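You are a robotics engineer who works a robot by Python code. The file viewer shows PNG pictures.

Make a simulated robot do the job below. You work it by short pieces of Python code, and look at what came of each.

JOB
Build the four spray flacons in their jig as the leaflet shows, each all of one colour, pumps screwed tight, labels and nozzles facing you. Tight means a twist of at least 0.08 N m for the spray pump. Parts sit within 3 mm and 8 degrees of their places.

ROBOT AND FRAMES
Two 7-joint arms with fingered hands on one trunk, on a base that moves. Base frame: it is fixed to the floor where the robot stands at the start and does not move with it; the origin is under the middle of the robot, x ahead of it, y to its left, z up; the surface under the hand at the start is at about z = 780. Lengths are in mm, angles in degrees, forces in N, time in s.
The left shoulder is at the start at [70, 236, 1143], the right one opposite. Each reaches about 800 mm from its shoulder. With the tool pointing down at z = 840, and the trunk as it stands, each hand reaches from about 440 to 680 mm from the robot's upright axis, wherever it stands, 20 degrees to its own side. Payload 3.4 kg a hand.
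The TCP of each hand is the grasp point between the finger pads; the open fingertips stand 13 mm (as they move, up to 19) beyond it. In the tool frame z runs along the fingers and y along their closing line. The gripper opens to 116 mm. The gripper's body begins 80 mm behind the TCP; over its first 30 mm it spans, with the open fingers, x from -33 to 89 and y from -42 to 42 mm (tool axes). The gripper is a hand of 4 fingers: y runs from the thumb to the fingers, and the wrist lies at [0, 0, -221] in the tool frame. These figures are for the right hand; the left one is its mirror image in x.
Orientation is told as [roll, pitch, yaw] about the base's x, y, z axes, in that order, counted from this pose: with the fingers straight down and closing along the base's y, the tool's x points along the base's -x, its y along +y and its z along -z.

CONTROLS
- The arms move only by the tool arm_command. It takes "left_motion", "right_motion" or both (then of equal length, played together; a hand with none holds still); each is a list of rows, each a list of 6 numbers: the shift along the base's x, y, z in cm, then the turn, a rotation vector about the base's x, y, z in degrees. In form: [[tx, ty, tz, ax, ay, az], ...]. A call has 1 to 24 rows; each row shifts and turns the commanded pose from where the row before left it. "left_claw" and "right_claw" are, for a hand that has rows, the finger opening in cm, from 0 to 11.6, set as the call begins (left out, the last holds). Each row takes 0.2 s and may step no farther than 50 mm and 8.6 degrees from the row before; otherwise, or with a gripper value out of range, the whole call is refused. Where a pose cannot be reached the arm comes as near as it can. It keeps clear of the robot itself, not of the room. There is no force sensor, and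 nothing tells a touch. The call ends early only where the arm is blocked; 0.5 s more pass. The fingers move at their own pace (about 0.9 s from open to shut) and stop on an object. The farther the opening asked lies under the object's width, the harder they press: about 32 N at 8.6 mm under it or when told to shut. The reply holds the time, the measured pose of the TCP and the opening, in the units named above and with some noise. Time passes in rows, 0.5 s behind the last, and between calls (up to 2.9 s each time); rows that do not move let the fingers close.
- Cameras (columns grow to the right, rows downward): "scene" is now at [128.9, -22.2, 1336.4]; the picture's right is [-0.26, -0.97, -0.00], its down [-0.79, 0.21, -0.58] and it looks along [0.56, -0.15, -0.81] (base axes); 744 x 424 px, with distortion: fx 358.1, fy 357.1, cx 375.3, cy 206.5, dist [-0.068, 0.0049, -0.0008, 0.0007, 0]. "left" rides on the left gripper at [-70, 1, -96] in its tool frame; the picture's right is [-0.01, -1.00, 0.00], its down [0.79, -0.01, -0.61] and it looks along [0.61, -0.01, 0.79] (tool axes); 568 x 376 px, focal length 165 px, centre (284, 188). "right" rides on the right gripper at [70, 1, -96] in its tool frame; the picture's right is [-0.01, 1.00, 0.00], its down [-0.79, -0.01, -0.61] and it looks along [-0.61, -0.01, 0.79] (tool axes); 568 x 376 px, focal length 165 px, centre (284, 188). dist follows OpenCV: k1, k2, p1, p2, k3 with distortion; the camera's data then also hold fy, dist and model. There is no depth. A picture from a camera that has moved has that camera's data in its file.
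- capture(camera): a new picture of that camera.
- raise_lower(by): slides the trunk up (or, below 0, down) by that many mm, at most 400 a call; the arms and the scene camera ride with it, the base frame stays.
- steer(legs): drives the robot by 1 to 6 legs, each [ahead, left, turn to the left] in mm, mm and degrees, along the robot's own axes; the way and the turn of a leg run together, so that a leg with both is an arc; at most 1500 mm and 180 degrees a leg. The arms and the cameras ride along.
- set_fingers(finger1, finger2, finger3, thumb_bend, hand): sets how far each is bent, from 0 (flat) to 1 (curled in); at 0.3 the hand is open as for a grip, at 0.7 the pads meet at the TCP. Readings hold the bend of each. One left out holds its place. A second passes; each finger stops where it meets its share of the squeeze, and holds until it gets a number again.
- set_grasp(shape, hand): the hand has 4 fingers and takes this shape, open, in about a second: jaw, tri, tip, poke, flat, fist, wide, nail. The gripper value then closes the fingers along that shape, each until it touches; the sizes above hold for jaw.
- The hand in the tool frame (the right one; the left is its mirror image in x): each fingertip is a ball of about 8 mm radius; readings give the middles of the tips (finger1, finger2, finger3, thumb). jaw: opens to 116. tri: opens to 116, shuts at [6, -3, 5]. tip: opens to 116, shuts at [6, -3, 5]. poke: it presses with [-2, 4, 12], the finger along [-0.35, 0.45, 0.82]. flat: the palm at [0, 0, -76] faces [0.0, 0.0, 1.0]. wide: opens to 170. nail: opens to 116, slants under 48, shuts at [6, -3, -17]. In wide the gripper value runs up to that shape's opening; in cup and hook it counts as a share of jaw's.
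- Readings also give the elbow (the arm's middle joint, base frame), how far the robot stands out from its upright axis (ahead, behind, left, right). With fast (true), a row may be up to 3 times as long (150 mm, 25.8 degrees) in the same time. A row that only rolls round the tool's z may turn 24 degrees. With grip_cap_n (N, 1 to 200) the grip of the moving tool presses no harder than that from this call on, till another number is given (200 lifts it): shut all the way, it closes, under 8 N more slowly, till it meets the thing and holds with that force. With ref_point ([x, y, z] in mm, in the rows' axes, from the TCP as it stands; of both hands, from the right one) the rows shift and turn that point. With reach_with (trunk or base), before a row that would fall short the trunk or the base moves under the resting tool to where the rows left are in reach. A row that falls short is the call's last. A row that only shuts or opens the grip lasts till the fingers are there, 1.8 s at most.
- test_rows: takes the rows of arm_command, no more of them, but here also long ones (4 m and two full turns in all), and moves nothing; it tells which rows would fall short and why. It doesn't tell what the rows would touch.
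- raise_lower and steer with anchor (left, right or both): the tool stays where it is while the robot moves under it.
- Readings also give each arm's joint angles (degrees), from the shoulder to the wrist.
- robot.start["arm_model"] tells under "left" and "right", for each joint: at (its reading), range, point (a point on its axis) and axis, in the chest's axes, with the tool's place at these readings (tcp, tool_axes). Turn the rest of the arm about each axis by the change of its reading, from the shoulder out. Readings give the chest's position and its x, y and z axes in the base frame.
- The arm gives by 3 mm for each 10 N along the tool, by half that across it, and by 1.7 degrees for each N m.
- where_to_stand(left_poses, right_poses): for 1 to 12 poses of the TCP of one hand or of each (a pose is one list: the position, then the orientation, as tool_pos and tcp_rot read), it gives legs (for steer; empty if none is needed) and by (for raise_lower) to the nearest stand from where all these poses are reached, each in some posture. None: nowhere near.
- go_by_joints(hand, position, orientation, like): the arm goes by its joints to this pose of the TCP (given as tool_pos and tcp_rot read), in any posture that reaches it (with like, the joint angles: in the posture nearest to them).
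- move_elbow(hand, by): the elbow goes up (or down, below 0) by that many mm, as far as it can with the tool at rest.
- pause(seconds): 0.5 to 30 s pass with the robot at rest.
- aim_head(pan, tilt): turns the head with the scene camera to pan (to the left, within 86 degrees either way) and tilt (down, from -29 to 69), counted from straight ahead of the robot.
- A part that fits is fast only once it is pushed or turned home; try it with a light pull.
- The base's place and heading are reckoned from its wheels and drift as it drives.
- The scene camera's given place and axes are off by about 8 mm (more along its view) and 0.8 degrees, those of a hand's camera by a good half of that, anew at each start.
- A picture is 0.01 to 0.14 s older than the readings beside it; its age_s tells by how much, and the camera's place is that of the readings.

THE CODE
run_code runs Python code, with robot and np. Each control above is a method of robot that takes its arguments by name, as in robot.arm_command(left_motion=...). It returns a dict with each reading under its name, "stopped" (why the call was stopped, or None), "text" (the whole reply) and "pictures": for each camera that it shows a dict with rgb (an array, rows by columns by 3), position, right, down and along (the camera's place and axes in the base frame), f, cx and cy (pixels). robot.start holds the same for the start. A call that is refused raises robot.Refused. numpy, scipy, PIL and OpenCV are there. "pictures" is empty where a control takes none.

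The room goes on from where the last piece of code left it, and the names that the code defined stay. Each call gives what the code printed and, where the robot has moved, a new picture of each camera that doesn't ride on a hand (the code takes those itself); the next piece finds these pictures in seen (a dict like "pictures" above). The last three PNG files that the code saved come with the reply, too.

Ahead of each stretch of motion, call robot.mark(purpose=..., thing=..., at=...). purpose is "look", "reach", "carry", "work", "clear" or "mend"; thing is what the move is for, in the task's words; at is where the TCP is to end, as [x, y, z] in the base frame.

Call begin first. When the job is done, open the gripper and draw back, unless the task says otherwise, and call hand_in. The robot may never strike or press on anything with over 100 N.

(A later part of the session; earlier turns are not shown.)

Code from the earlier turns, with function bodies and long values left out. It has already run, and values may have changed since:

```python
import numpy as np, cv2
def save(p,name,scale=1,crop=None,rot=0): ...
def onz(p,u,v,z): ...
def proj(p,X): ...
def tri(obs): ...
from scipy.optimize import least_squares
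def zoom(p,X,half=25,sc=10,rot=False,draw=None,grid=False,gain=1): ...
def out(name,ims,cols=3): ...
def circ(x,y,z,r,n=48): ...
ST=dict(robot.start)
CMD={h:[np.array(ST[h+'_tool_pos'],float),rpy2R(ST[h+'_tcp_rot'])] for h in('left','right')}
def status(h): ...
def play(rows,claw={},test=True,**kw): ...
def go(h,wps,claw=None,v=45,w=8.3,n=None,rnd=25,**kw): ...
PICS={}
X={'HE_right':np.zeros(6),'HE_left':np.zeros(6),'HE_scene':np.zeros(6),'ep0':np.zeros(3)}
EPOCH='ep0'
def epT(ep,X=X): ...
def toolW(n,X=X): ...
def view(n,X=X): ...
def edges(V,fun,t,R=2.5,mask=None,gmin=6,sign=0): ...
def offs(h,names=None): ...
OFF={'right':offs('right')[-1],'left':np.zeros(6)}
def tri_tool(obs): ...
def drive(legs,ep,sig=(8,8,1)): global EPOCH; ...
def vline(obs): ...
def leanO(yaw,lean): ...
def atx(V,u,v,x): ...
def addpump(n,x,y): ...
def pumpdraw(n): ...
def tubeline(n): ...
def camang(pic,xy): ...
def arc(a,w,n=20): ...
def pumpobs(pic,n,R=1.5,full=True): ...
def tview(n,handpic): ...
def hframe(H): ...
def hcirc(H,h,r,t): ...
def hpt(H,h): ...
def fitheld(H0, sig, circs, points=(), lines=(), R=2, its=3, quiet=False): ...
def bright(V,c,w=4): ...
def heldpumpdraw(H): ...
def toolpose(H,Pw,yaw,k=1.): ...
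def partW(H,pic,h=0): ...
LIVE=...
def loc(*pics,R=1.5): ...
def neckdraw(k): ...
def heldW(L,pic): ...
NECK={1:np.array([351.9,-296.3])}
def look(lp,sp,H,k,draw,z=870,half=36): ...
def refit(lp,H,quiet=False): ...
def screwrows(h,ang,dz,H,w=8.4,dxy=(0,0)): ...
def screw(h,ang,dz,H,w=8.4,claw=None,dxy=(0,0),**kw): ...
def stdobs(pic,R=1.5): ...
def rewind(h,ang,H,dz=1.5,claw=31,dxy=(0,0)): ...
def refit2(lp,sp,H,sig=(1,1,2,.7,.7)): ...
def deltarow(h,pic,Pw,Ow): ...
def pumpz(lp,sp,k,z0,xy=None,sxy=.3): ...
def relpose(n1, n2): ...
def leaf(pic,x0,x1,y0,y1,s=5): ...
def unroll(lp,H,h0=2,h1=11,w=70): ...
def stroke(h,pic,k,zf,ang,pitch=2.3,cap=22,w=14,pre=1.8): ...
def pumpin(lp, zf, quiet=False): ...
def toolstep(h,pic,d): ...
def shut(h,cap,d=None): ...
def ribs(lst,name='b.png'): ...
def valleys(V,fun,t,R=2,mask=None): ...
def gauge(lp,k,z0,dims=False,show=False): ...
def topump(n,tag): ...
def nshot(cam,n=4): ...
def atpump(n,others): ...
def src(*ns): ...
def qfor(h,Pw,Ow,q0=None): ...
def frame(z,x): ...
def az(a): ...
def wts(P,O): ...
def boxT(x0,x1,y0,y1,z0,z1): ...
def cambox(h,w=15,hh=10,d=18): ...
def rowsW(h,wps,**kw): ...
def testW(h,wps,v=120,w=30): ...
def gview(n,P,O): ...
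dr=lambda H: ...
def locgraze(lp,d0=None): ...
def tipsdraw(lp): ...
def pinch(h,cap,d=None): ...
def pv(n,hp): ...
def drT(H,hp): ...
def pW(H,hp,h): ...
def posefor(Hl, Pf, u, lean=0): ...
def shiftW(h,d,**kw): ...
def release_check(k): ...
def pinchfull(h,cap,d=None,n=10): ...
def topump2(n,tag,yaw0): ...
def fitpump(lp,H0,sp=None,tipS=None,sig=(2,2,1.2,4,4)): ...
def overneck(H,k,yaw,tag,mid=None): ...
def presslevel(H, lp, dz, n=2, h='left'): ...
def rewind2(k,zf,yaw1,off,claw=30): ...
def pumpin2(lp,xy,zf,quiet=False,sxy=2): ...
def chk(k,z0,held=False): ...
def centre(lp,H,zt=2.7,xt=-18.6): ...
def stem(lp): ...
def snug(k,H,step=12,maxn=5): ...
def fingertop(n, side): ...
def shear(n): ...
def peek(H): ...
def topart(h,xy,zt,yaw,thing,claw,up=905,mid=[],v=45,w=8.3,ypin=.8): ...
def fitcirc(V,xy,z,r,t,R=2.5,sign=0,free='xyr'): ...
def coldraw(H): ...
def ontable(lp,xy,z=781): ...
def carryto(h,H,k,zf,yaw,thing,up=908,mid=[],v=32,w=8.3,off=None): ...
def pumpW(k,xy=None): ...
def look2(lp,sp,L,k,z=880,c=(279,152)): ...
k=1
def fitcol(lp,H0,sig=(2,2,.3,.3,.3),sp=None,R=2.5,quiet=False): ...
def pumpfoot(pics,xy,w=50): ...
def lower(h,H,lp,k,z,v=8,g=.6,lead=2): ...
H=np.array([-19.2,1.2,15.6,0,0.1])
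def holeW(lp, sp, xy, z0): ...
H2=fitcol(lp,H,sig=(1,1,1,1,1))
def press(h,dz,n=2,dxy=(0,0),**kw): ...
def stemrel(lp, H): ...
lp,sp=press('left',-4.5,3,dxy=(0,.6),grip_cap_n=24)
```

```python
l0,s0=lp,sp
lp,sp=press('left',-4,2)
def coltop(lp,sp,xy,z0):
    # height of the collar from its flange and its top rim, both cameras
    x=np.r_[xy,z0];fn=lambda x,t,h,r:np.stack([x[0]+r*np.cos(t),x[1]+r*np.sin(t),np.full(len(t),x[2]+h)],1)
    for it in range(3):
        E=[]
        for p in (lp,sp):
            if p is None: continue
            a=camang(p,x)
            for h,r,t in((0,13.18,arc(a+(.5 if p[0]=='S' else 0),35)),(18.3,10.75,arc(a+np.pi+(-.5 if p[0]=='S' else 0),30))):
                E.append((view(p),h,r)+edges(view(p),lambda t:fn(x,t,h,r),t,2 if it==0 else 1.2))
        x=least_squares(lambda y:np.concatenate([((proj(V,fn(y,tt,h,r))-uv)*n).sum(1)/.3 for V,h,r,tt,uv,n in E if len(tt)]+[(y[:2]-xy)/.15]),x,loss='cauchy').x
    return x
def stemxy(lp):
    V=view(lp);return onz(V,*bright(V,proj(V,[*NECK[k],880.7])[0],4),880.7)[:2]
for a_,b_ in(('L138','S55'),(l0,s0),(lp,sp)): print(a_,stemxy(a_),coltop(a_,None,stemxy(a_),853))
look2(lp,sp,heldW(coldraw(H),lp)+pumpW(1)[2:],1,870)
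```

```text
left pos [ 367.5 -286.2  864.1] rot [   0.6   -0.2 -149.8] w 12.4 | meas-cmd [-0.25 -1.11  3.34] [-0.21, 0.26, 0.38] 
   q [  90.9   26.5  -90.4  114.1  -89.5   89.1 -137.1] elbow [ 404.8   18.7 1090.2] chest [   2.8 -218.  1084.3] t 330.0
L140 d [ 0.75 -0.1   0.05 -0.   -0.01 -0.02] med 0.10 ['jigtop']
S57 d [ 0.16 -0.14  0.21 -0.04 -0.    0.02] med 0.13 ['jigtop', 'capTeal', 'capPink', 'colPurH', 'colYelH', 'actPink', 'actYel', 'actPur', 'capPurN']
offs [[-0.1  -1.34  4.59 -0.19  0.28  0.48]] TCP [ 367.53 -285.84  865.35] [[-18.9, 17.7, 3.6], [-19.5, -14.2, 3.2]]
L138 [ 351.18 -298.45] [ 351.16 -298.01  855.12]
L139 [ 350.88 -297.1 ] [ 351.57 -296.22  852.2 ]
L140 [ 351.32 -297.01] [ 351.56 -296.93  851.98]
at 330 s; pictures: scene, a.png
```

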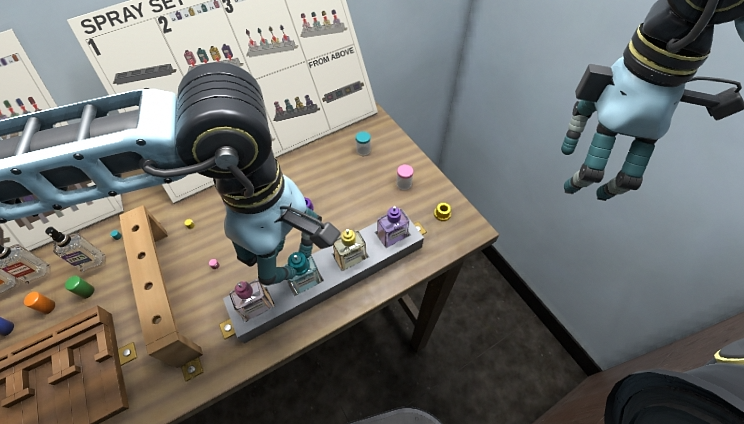

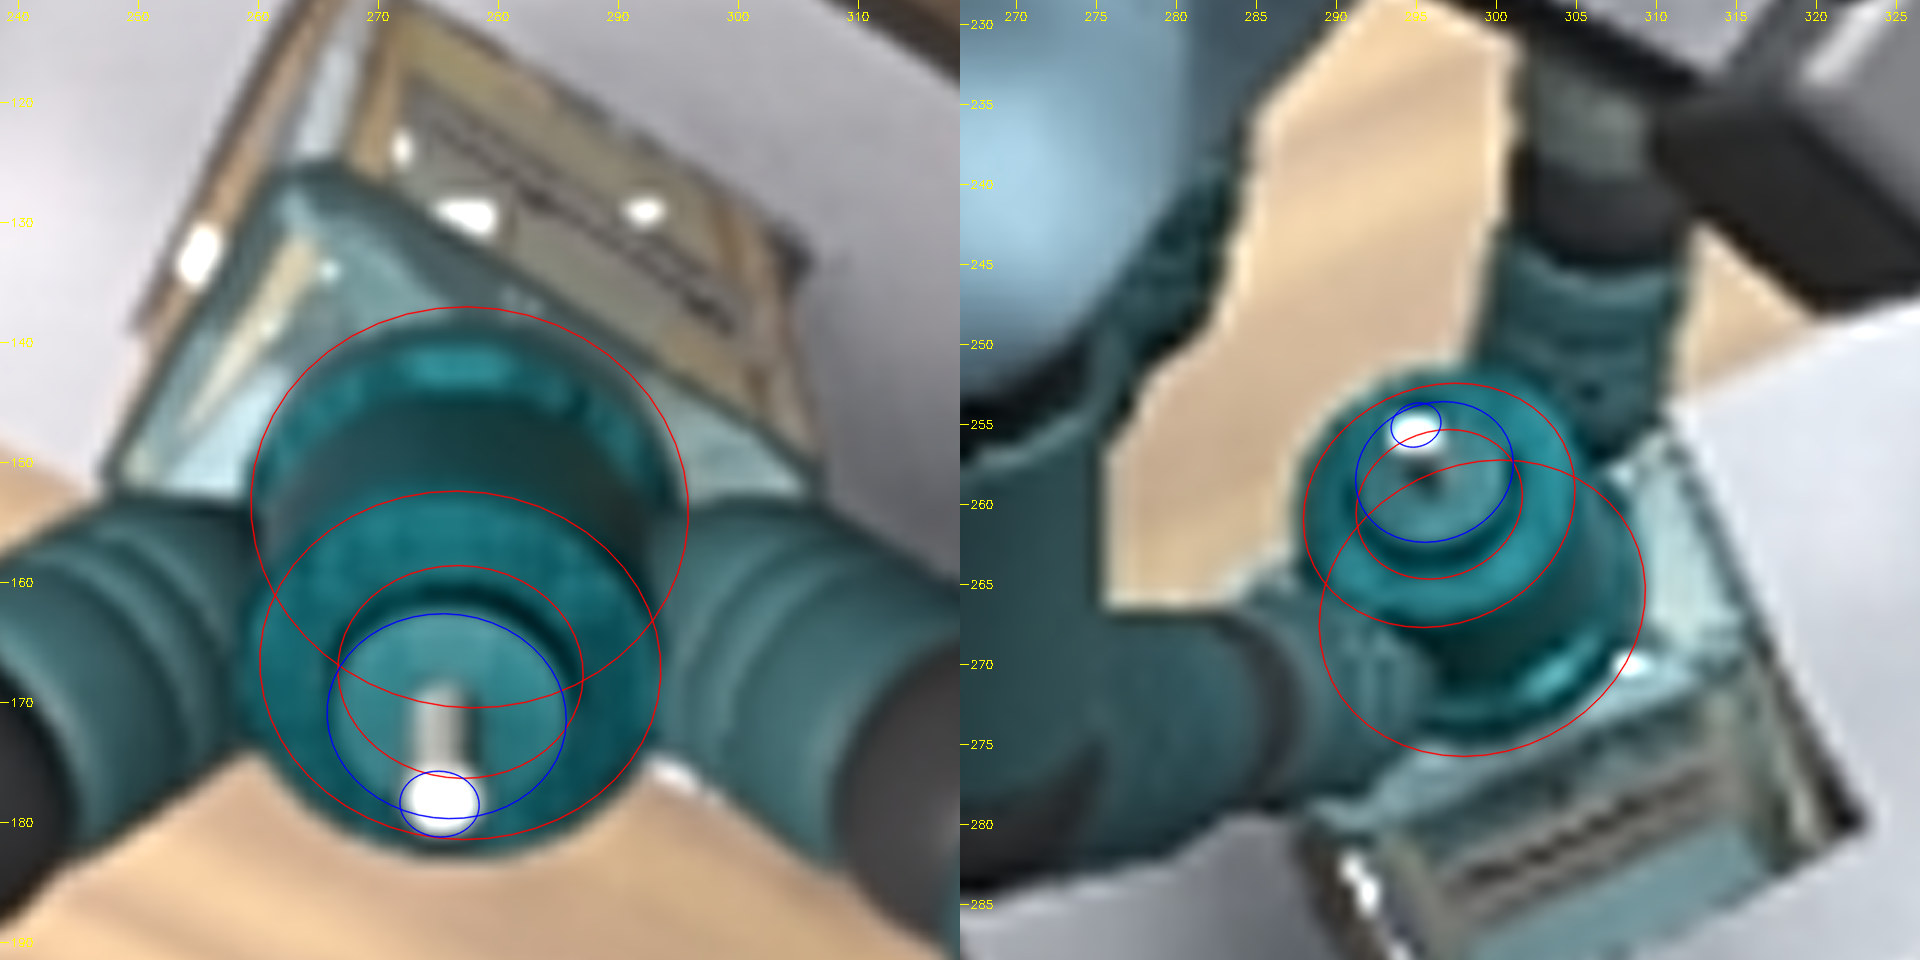

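```python
lp,sp=press('left',-3,2);print(stemxy(lp),coltop(lp,None,stemxy(lp),852));l0=lp
lp,sp=press('left',12.5,4)
V=view(lp);u,v=bright(V,(275.5,178),4);Vs=view(sp);us,vs=bright(Vs,proj(Vs,[*NECK[k],883])[0],3)
print('stem',tri([(V,u,v),(Vs,us,vs)]))
out('a.png',[zoom(view(l0),(279,152),40,12,gain=1.2),zoom(view(lp),(279,152),40,12,draw=pumpW(1)[2:],gain=1.2)])
```

```text
left pos [ 367.2 -286.2  864.1] rot [   0.7   -0.4 -149.6] w 12.5 | meas-cmd [-0.55 -1.11  6.34] [-0.39, 0.38, 0.58] 
   q [  90.7   26.7  -90.4  114.   -89.7   88.9 -137.3] elbow [ 400.9   20.9 1087.3] chest [   2.6 -217.9 1083.9] t 330.7
L141 d [ 0.28  0.29  0.36  0.02 -0.   -0.01] med 0.09 ['jigtop']
S58 d [ 0.02 -0.12  0.08 -0.02 -0.03  0.02] med 0.12 ['jigtop', 'capTeal', 'capPink', 'colPurH', 'colYelH', 'actPink', 'actYel', 'actPur']
offs [[ 0.16 -1.37  6.35 -0.37  0.34  0.54]] TCP [ 367.8  -285.87  864.11] [[-18.9, 17.7, 3.6], [-19.5, -14.2, 3.2]]
[ 351.   -297.36] [ 351.87 -297.06  851.24]
left pos [ 366.7 -285.6  871.7] rot [   0.4    0.  -149.6] w 12.4 | meas-cmd [-1.05 -0.51  1.44] [0.07, 0.18, 0.58] 
   q [  91.5   26.4  -89.8  114.3  -88.7   89.9 -136.9] elbow [ 403.8   22.1 1093.2] chest [   4.  -217.9 1083.6] t 331.8
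L142 d [-0.4  -0.35 -0.39 -0.01  0.01 -0.03] med 0.08 ['jigtop']
S59 d [-0.02 -0.11  0.16 -0.03 -0.02  0.01] med 0.12 ['jigtop', 'capTeal', 'capPink', 'colPurH', 'colYelH', 'actPink', 'actYel', 'actPur', 'capPurN']
offs [[-1.   -1.04  0.88  0.06  0.26  0.52]] TCP [ 366.63 -285.54  871.14] [[-18.9, 17.7, 3.6], [-19.1, -15.2, 2.7]]
stem (array([ 351.26, -296.16,  882.15]), [np.float64(0.45614129938894993), np.float64(0.4561412993889857)])
at 332 s; pictures: scene, a.png
```

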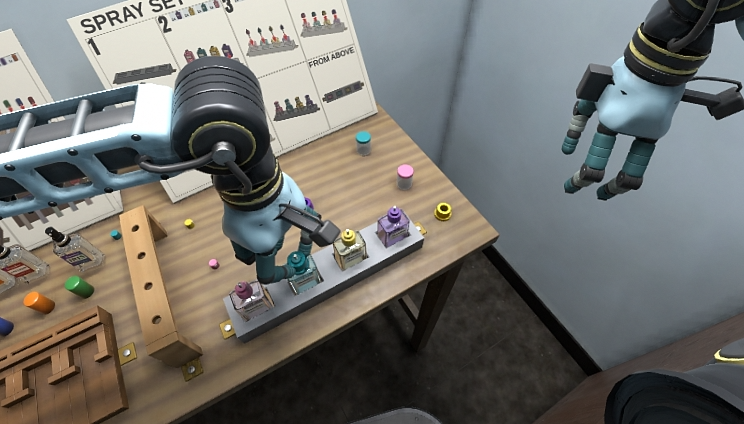

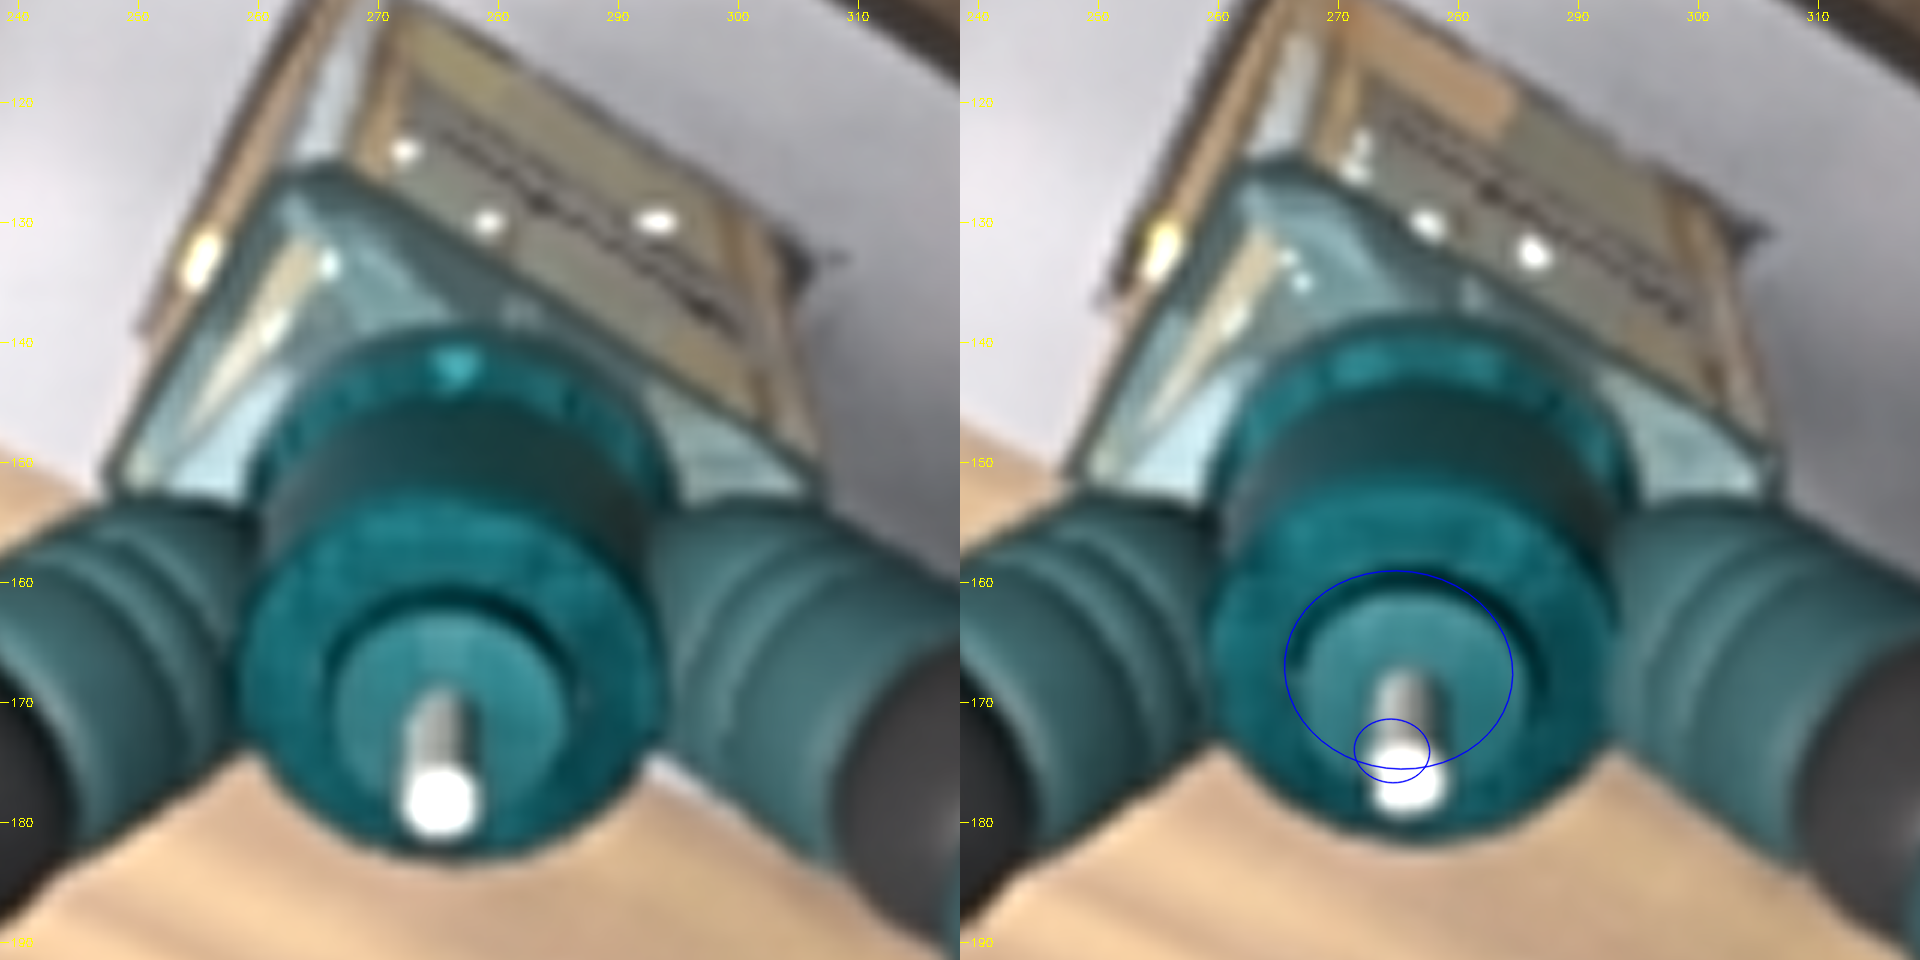

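```python
def setdown(h,dz,claw,thing):
    robot.mark(purpose='clear',thing=thing,at=[float(a) for a in CMD[h][0]+[0,0,35]])
    play({h:[[0,0,dz/20,0,0,0.]]*2+[[0.]*6]},{})
    play({h:[[0.]*6]*2},{h:claw})
    lp=nshot(h);sp=nshot('scene');loc(lp,sp);return lp,sp
lp,sp=setdown('left',-4.8,37,'teal collar')
print(stemxy(lp),coltop(lp,None,stemxy(lp),852),gauge(lp,1,855.3)[:3])
out('b.png',[zoom(view(lp),(279,152),40,10,gain=1.2),zoom(view(sp),(*NECK[1],860),25,16,gain=1.2)])
OFF['left']=np.array([.6,-1.2,.3,.3,.35,.4])
topart('left',X['colPur'],797.3,-150,'purple collar',37)
lp=nshot('left');loc(lp);H=fitcol(lp,ontable(lp,X['colPur']));print(offs('left',[lp]))
out('a.png',[zoom(view(lp),(279,160),36,10,draw=heldW(coldraw(H),lp)+tipsdraw(lp),gain=1.3)])
```

```text
L143 d [ 0.52 -0.07  0.3  -0.02 -0.01 -0.  ] med 0.09 ['jigtop']
S60 d [-0.02 -0.02  0.27 -0.03 -0.01  0.01] med 0.18 ['jigtop', 'capTeal', 'capPink', 'colPurH', 'colYelH', 'actPink', 'actYel', 'actPur']
[ 351.33 -297.13] [ 351.69 -296.93  851.74] [ 351.65 -297.1    -0.78]
left pos [ 497.9 -341.2  798.2] rot [   0.3   -0.1 -149.7] w 36.1 | meas-cmd [ 0.46 -1.53  1.2 ] [-0.01, 0.29, 0.48] 
   q [  84.2   11.8  -93.6   73.6  -94.2   83.4 -162.6] elbow [ 400.3  -51.9 1056.1] chest [   4.2 -218.1 1083.7] t 336.2
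L144 d [-0.29  0.47 -0.27 -0.    0.   -0.01] med 0.40 ['colPurH']
L144 collar [-18.71   1.38  16.17  -0.11   0.28] pinch [-18.74   1.43   4.  ] tips [[-19.0, 27.3, 3.7], [-19.1, -26.2, 5.1]]
[[ 0.01 -0.88  0.14 -0.01  0.26  0.47]]
at 336 s; pictures: scene, b.png, a.png
```

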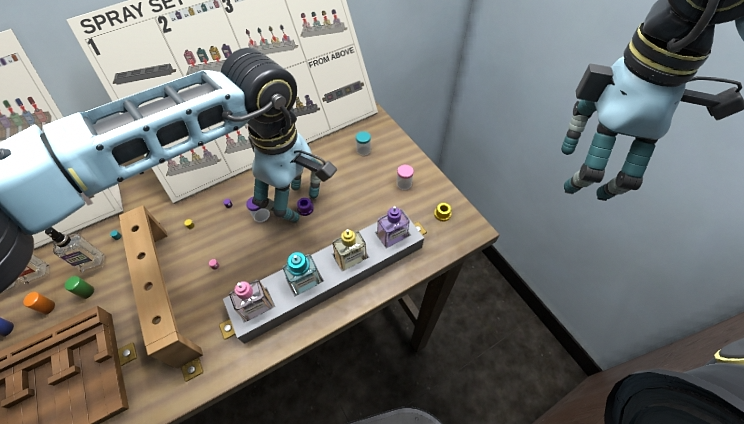

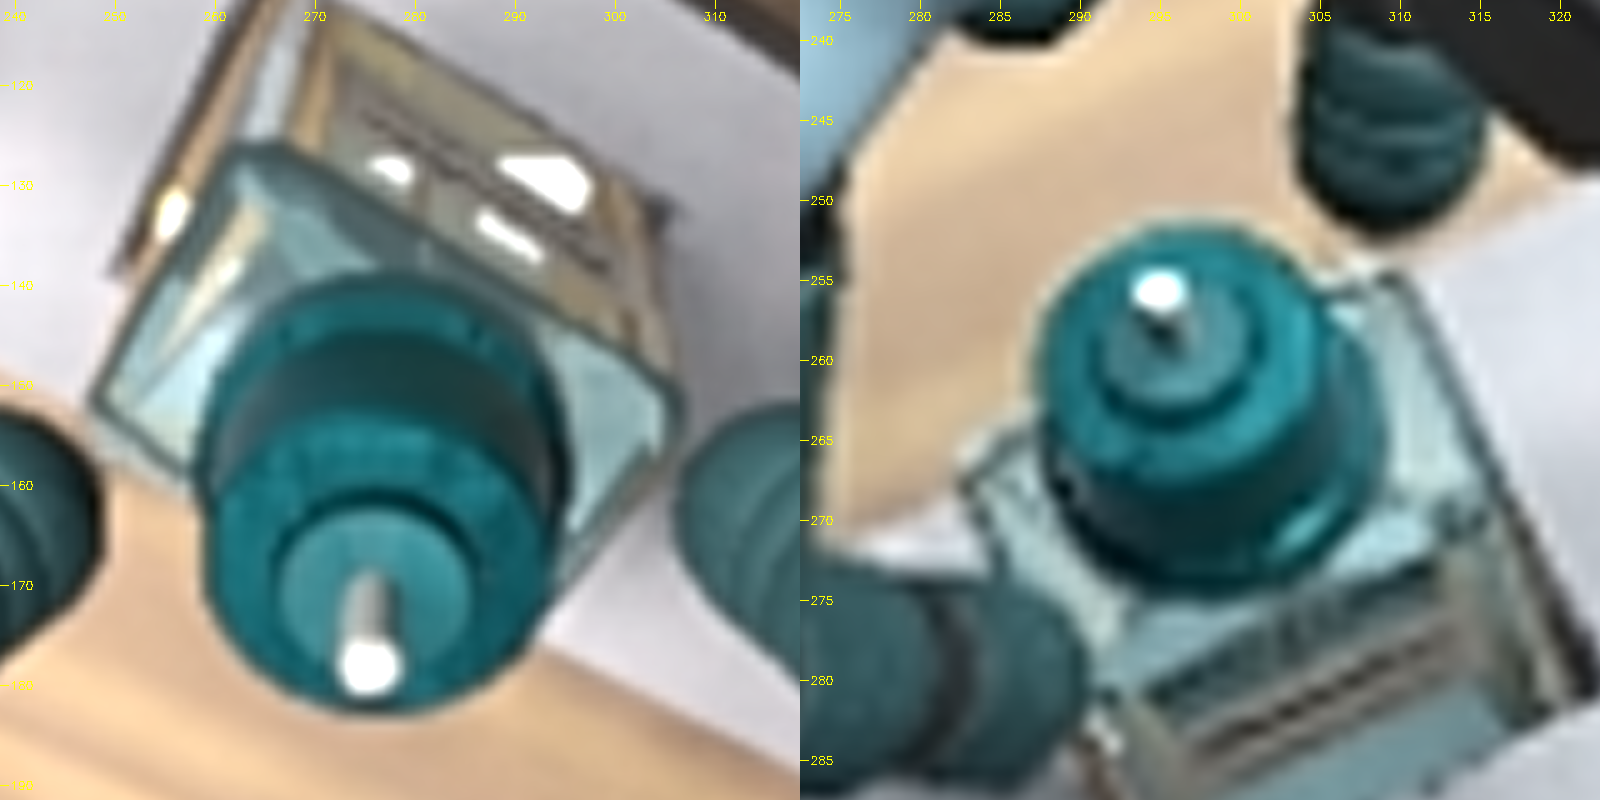

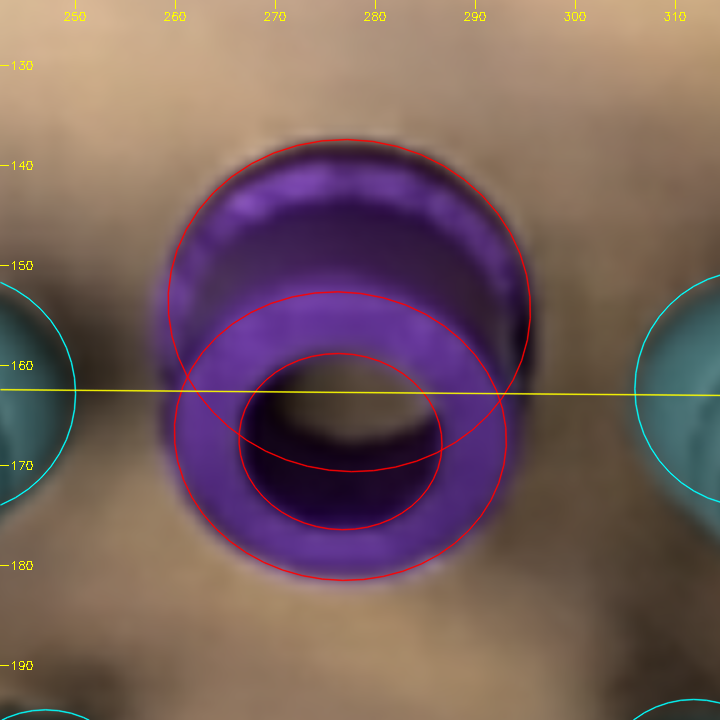

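```python
LIVE.remove('capPurN');LIVE.remove('colPurH')
sp=nshot('scene');loc(sp)
L=[circ(*X['capPurN'],816.55,13.16),circ(*X['capPurN'],781,13.3)]
out('a.png',[zoom(view('S60'),(265,207),30,14,draw=L),zoom(view(sp),(265,207),30,14,draw=L)])
save(PICS[lp],'b.png',2)
```

```text
S61 d [ 0.01 -0.13  0.22 -0.02 -0.02  0.01] med 0.11 ['jigtop', 'capTeal', 'capPink', 'colYelH', 'actPink', 'actYel', 'actPur']
at 336 s; pictures: a.png, b.png
```

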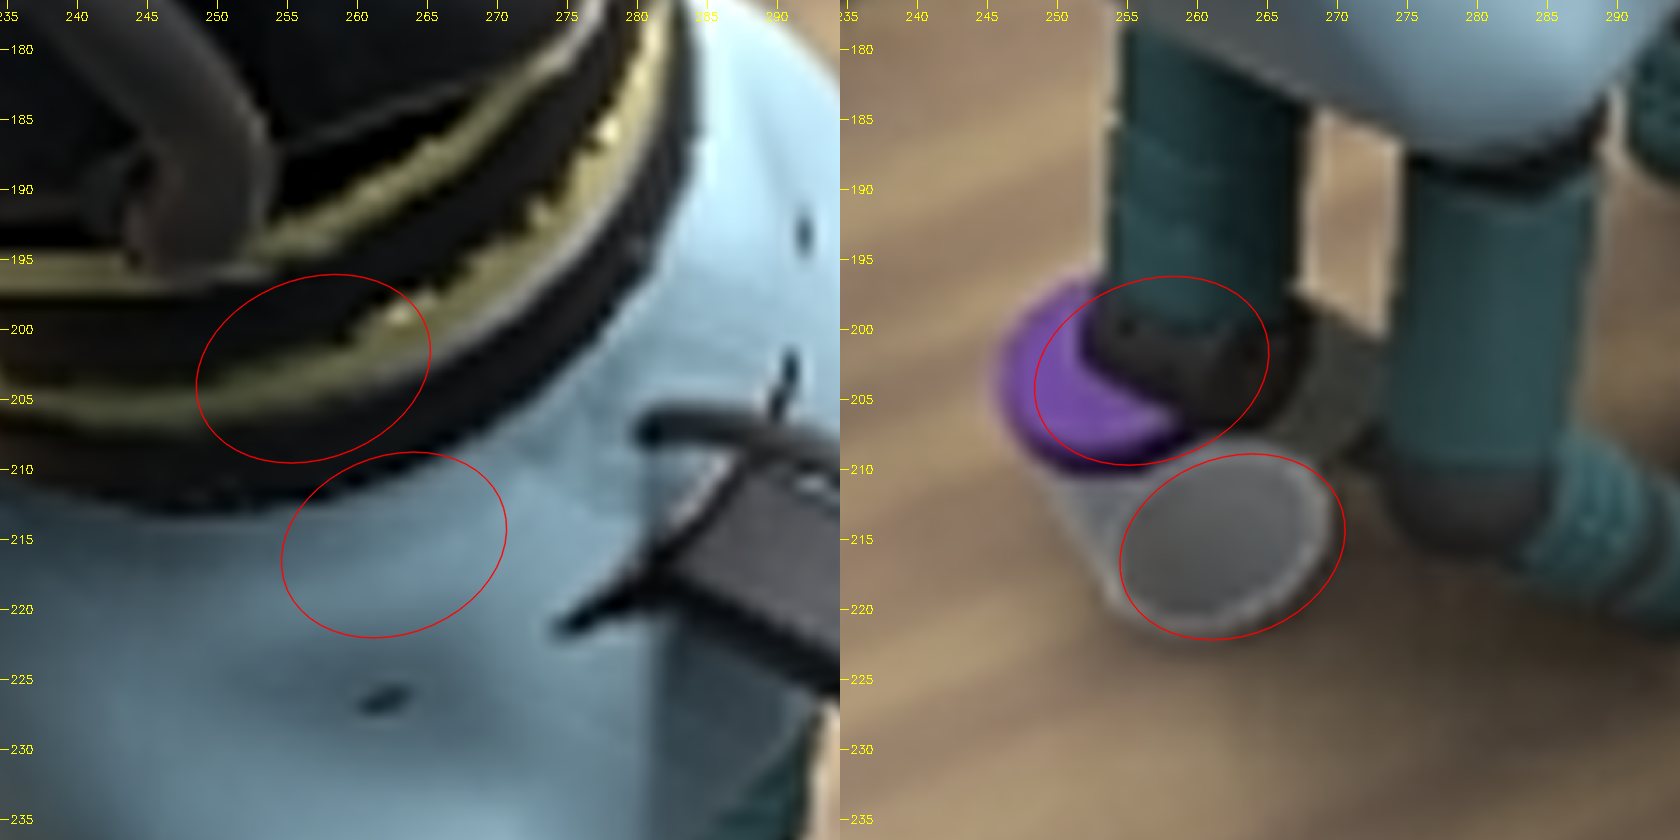

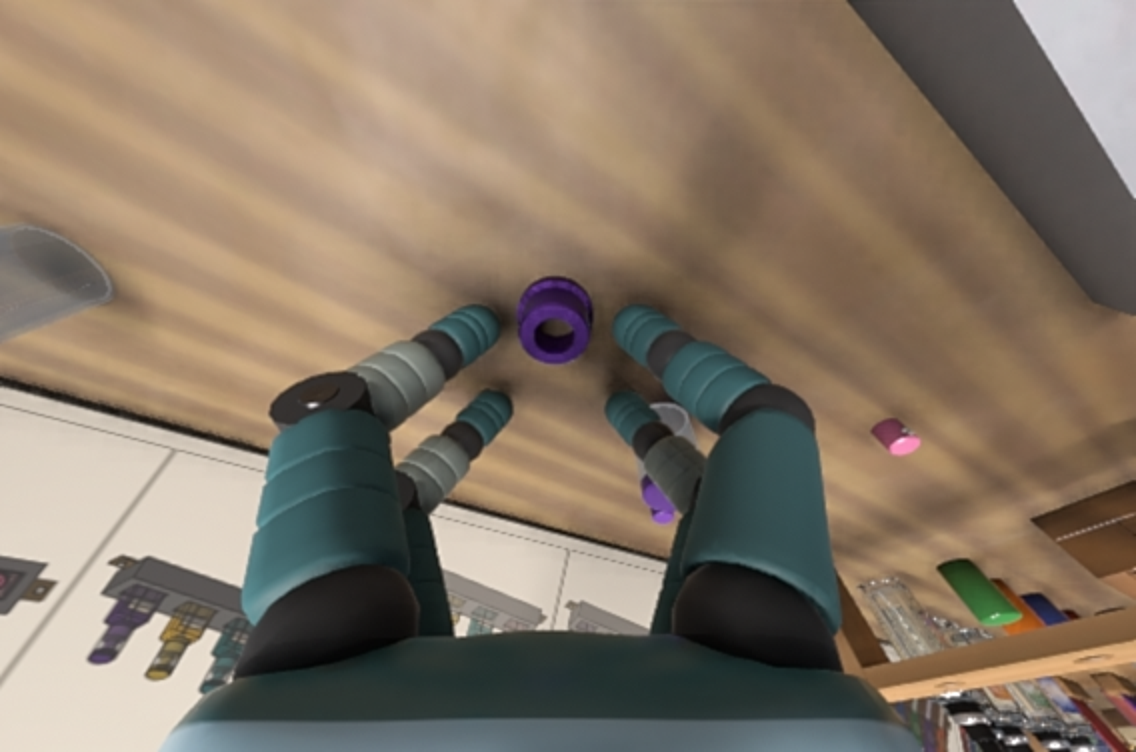

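```python
pinchfull('left',16,None,n=10)
lp=nshot('left');sp=nshot('scene');loc(sp);H=fitcol(lp,H,sig=(2,2,.4,1,1))
out('a.png',[zoom(view(lp),(279,160),36,12,draw=heldW(coldraw(H),lp)+tipsdraw(lp),gain=1.3),zoom(view(sp),(265,207),30,14,draw=L)])
```

```text
left pos [ 498.2 -341.1  798.6] rot [   0.3   -0.1 -149.7] w 11.9 | meas-cmd [ 0.76 -1.43  1.6 ] [-0.01, 0.29, 0.48] 
   q [  84.3   11.8  -93.6   73.6  -94.2   83.4 -162.5] elbow [ 400.3  -51.9 1056.1] chest [   4.2 -218.1 1083.7] t 339.0
   tips [[-19.0, 20.8, 4.2], [18.9, 8.6, 3.2], [18.6, -3.2, 2.0], [-19.8, -11.7, 3.1]]
S62 d [ 0.06 -0.13  0.19 -0.02 -0.01  0.01] med 0.11 ['jigtop', 'capTeal', 'capPink', 'colYelH', 'actPink', 'actYel', 'actPur']
L145 collar [-18.39   1.12  16.22  -1.16   0.22] pinch [-18.63   1.17   4.  ] tips [[-19.0, 20.8, 4.2], [-19.8, -11.7, 3.1]]
at 339 s; pictures: scene, a.png
```

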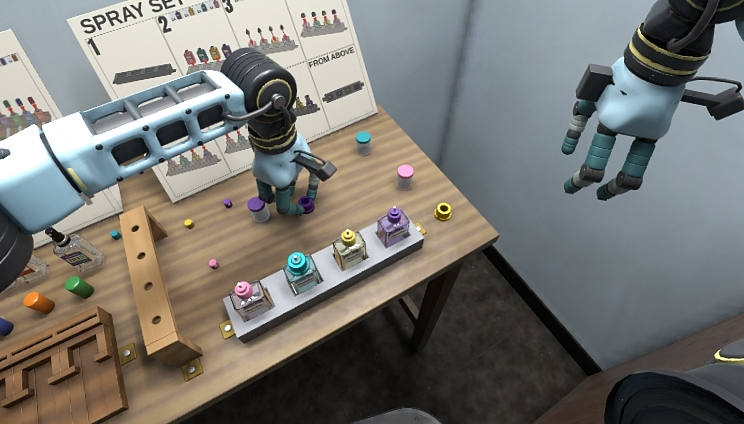

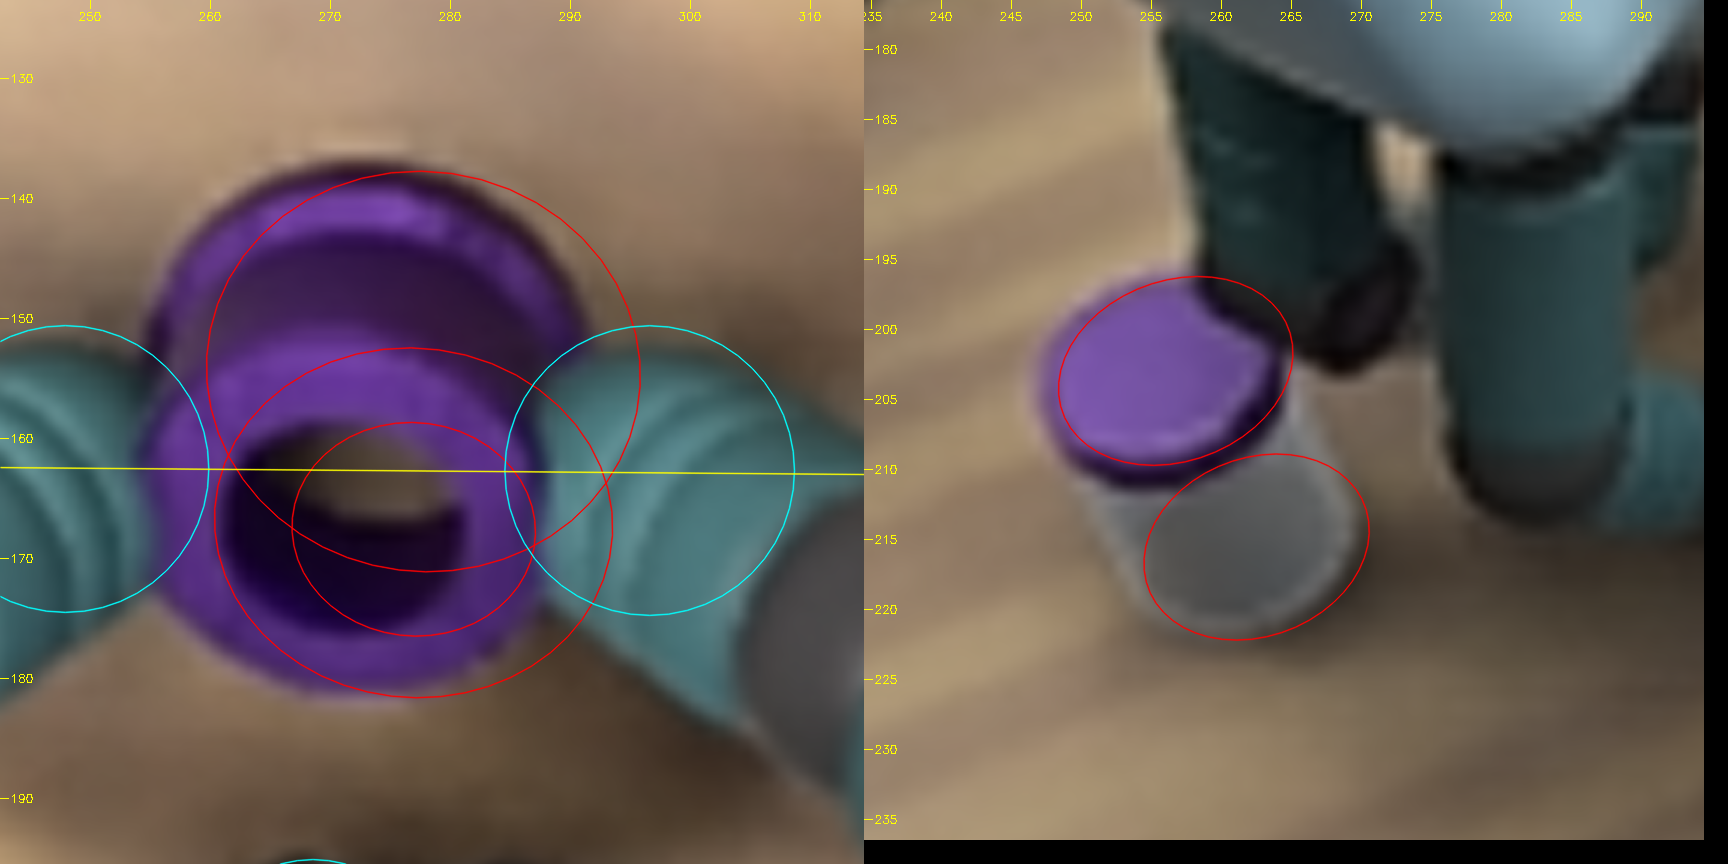

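```python
def colguess(lp,z=16):
    t=PICS[lp]['tips'];return np.array([(t[0,0]+t[3,0])/2,(t[0,1]+t[3,1])/2,z,0,0])
H=fitcol(lp,colguess(lp,16.1),sig=(2,2,.4,1,1))
assert abs(H[0]+19)<1.6
k=3;NECK[3]=np.array([352.5,-440.4])
lp,sp=carryto('left',H*[1,1,1,.5,.5],3,885,-150,'purple collar',up=912,off=[.3,-1.3,.7,.2,.3,.4])
H=fitcol(lp,H,sig=(1,1,.6,1,1),sp=sp);print(partW(H,lp),pumpfoot([lp],NECK[k]),pumpfoot([lp,sp],NECK[k]))
look2(lp,sp,heldW(coldraw(H),lp)+pumpW(k),k)
```

```text
L145 collar [-19.33   4.31  15.78   0.75   2.07] pinch [-19.18   4.74   4.01] tips [[-19.0, 20.8, 4.2], [-19.8, -11.7, 3.1]]
left pos [ 368.2 -426.   899.5] rot [   1.3    0.6 -149.7] w 11.8 | meas-cmd [ 1.    0.08 -0.63] [0.08, -0.02, 0.48] 
   q [  94.1   -2.7  -87.3   81.2  -87.7   92.3 -140.7] elbow [ 379.2 -115.6 1104.5] chest [   4.  -219.8 1083.5] t 341.5
L146 d [ 0.61 -0.37  0.12 -0.01 -0.03  0.05] med 0.11 ['jigtop', 'capPink', 'colYelH']
S63 d [-0.01 -0.15  0.08 -0.02 -0.03  0.01] med 0.19 ['jigtop', 'capPink', 'colYelH', 'actPink', 'actYel', 'actPur']
[[ 0.96 -0.55 -0.12  0.05  0.05  0.49]]
L146 collar [-19.35   4.03  15.83   0.16   1.74] pinch [-19.31   4.38   4.01] tips [[-18.2, 19.9, 3.9], [-18.3, -12.2, 3.8]]
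[ 353.1  -439.47  884.11] [ 352.52 -440.75] [ 352.36 -440.49]
at 341 s; pictures: scene, a.png
```

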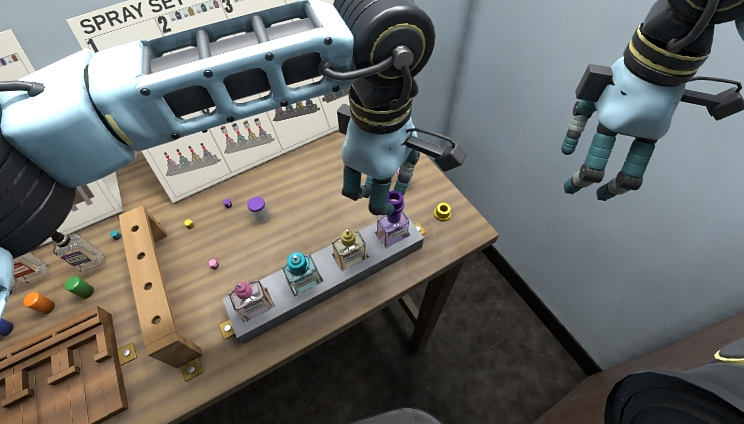

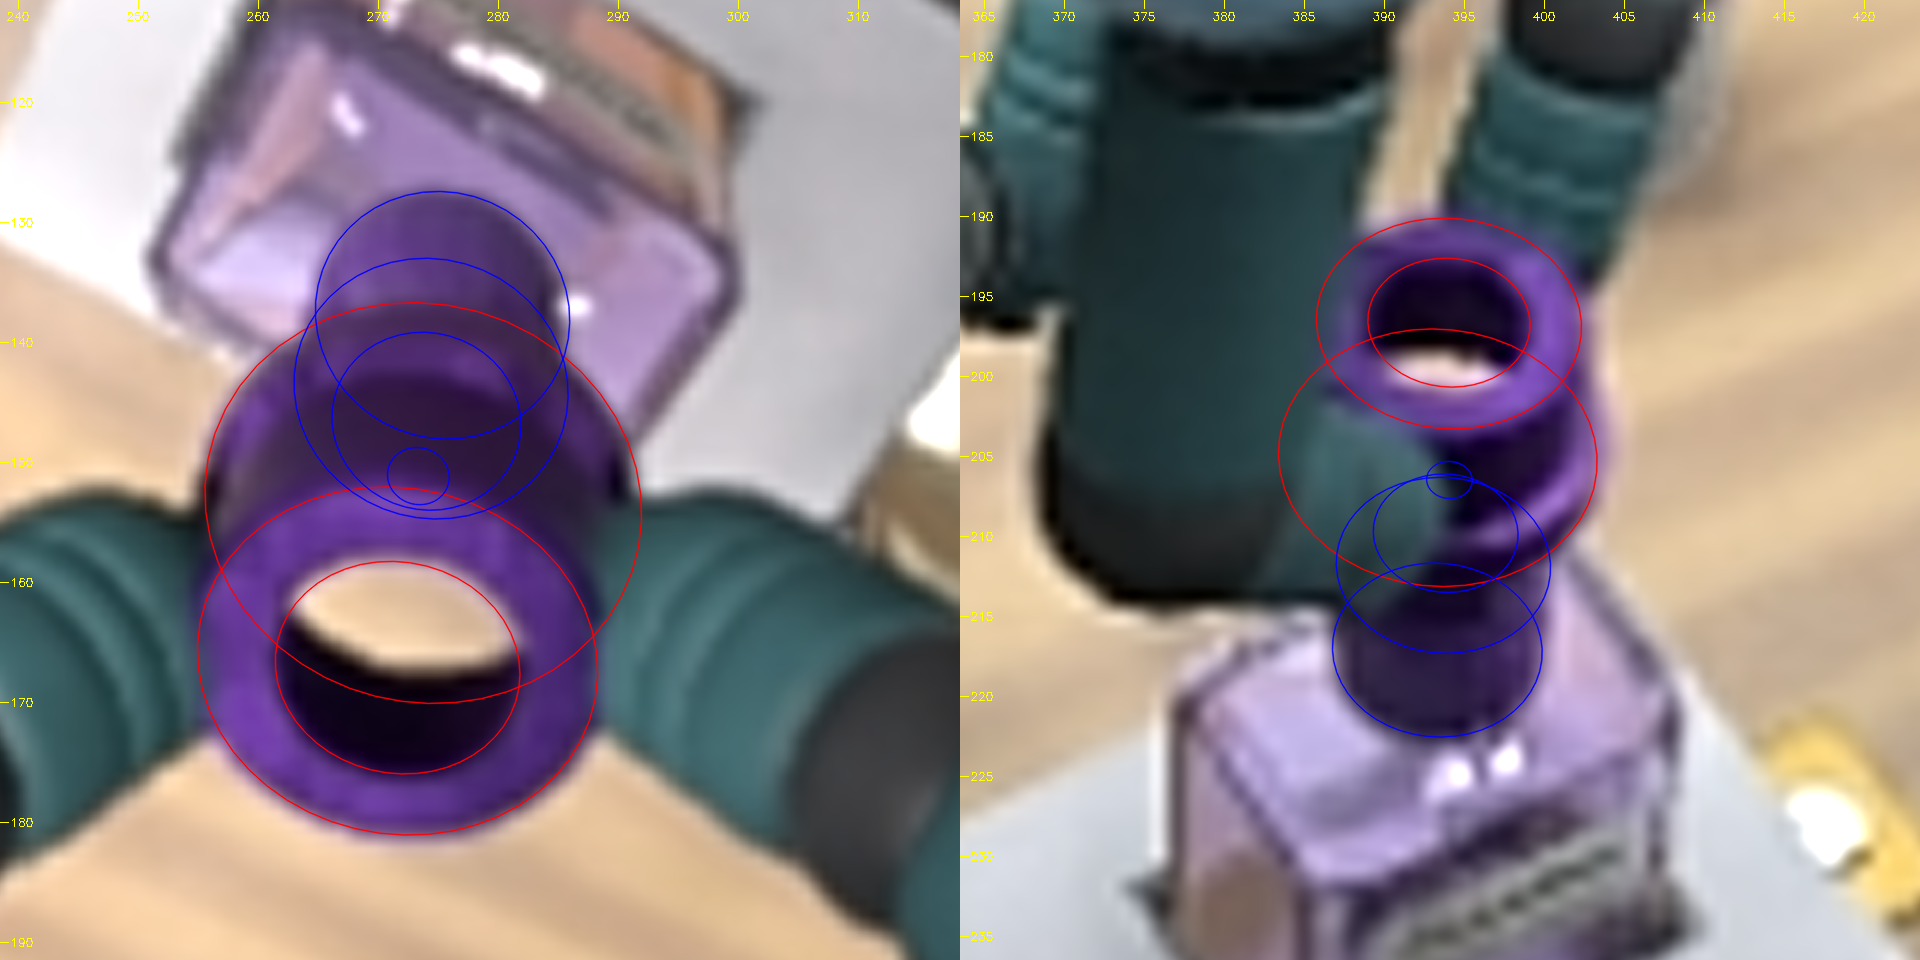

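```python
NECK[3]=np.array([352.45,-440.6])
lp,sp=lower('left',H,lp,k,870.5,g=.55)
print(stemxy(lp))
look2(lp,sp,heldW(coldraw(H),lp)+pumpW(k),k,870)
```

```text
left pos [ 367.4 -428.3  885.1] rot [   1.3    0.5 -149.7] w 11.8 | meas-cmd [ 0.55 -1.59 -1.42] [0.03, 0.06, 0.48] 
   q [  92.7   -3.   -88.6   81.1  -88.7   90.8 -140.6] elbow [ 380.6 -116.2 1095.4] chest [   4.  -219.7 1083.5] t 342.3
L147 d [ 0.43  0.31  0.05  0.05 -0.02  0.03] med 0.11 ['jigtop', 'capPink', 'colYelH']
S64 d [ 0.12 -0.24  0.09 -0.01 -0.02  0.  ] med 0.19 ['jigtop', 'capTeal', 'capPink', 'colYelH', 'actPink', 'actYel', 'actPur']
offs [[ 0.59 -1.51 -1.13  0.02  0.11  0.53]] foot [ 352.36 -441.07  869.51] [ 352.45 -440.6 ] [[-18.2, 19.9, 3.9], [-18.3, -12.2, 3.8]]
[ 352.12 -441.31]
at 342 s; pictures: scene, a.png
```

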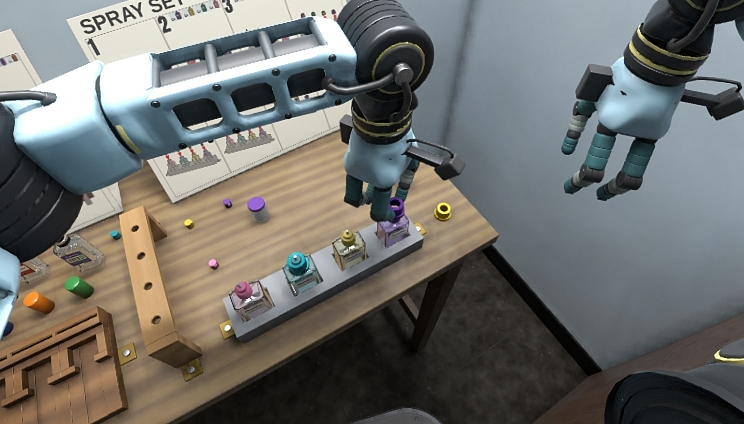

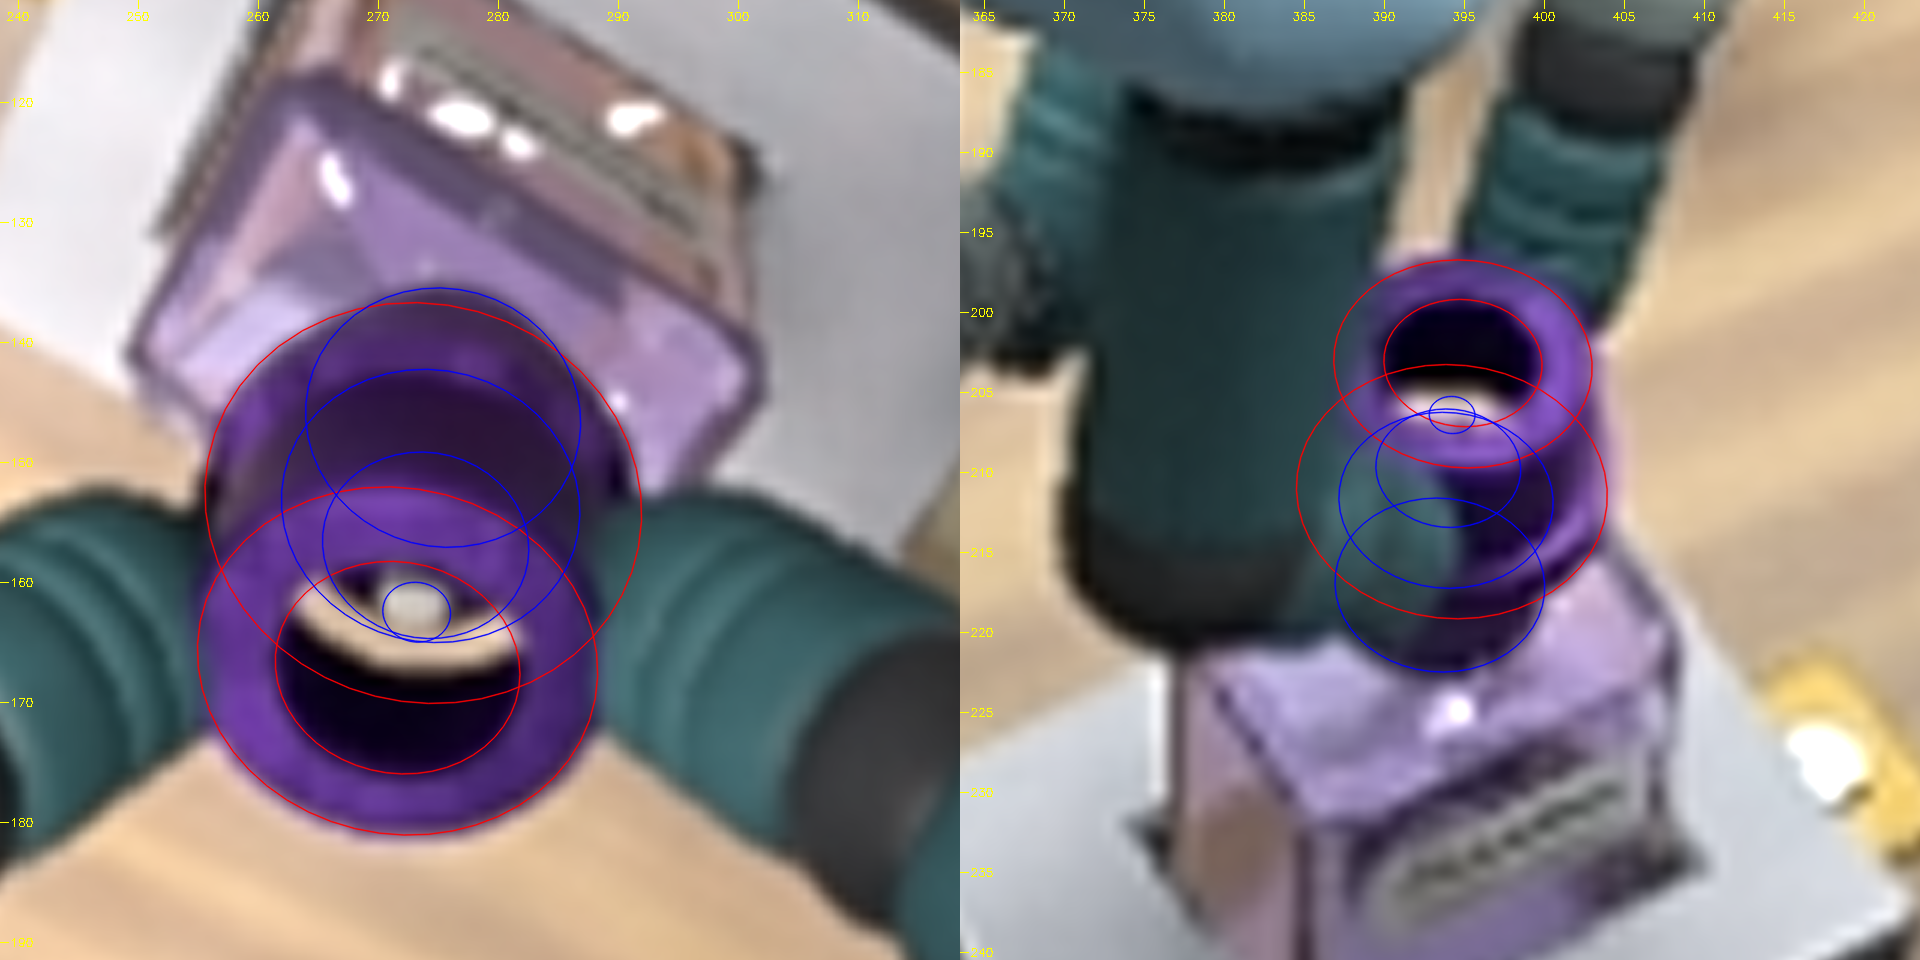

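```python
lp,sp=lower('left',H,lp,k,852.5,v=4.5,g=0)
print(stemxy(lp),coltop(lp,None,stemxy(lp),853))
look2(lp,sp,heldW(coldraw(H),lp)+pumpW(k)[2:],k,870)
```

```text
left pos [ 366.7 -426.8  869.9] rot [   1.3    0.5 -149.7] w 11.8 | meas-cmd [-0.15 -0.09  0.39] [0.03, 0.06, 0.48] 
   q [  91.3   -2.8  -89.9   81.5  -89.9   89.3 -140.4] elbow [ 383.1 -114.9 1090.3] chest [   4.  -219.7 1083.5] t 343.6
L148 d [ 0.33 -0.76 -0.33 -0.01 -0.02  0.01] med 0.13 ['jigtop', 'capPink', 'colYelH']
S65 d [-0.04 -0.12  0.14 -0.03 -0.03  0.03] med 0.18 ['jigtop', 'capTeal', 'capPink', 'colYelH', 'actPink', 'actYel', 'actPur']
offs [[ 0.08 -0.86  0.39 -0.03  0.12  0.52]] foot [ 351.84 -440.43  854.04] [ 352.45 -440.6 ] [[-18.2, 19.9, 3.9], [-18.3, -12.2, 3.8]]
[ 351.64 -440.74] [ 352.02 -440.35  854.01]
at 344 s; pictures: scene, a.png
```

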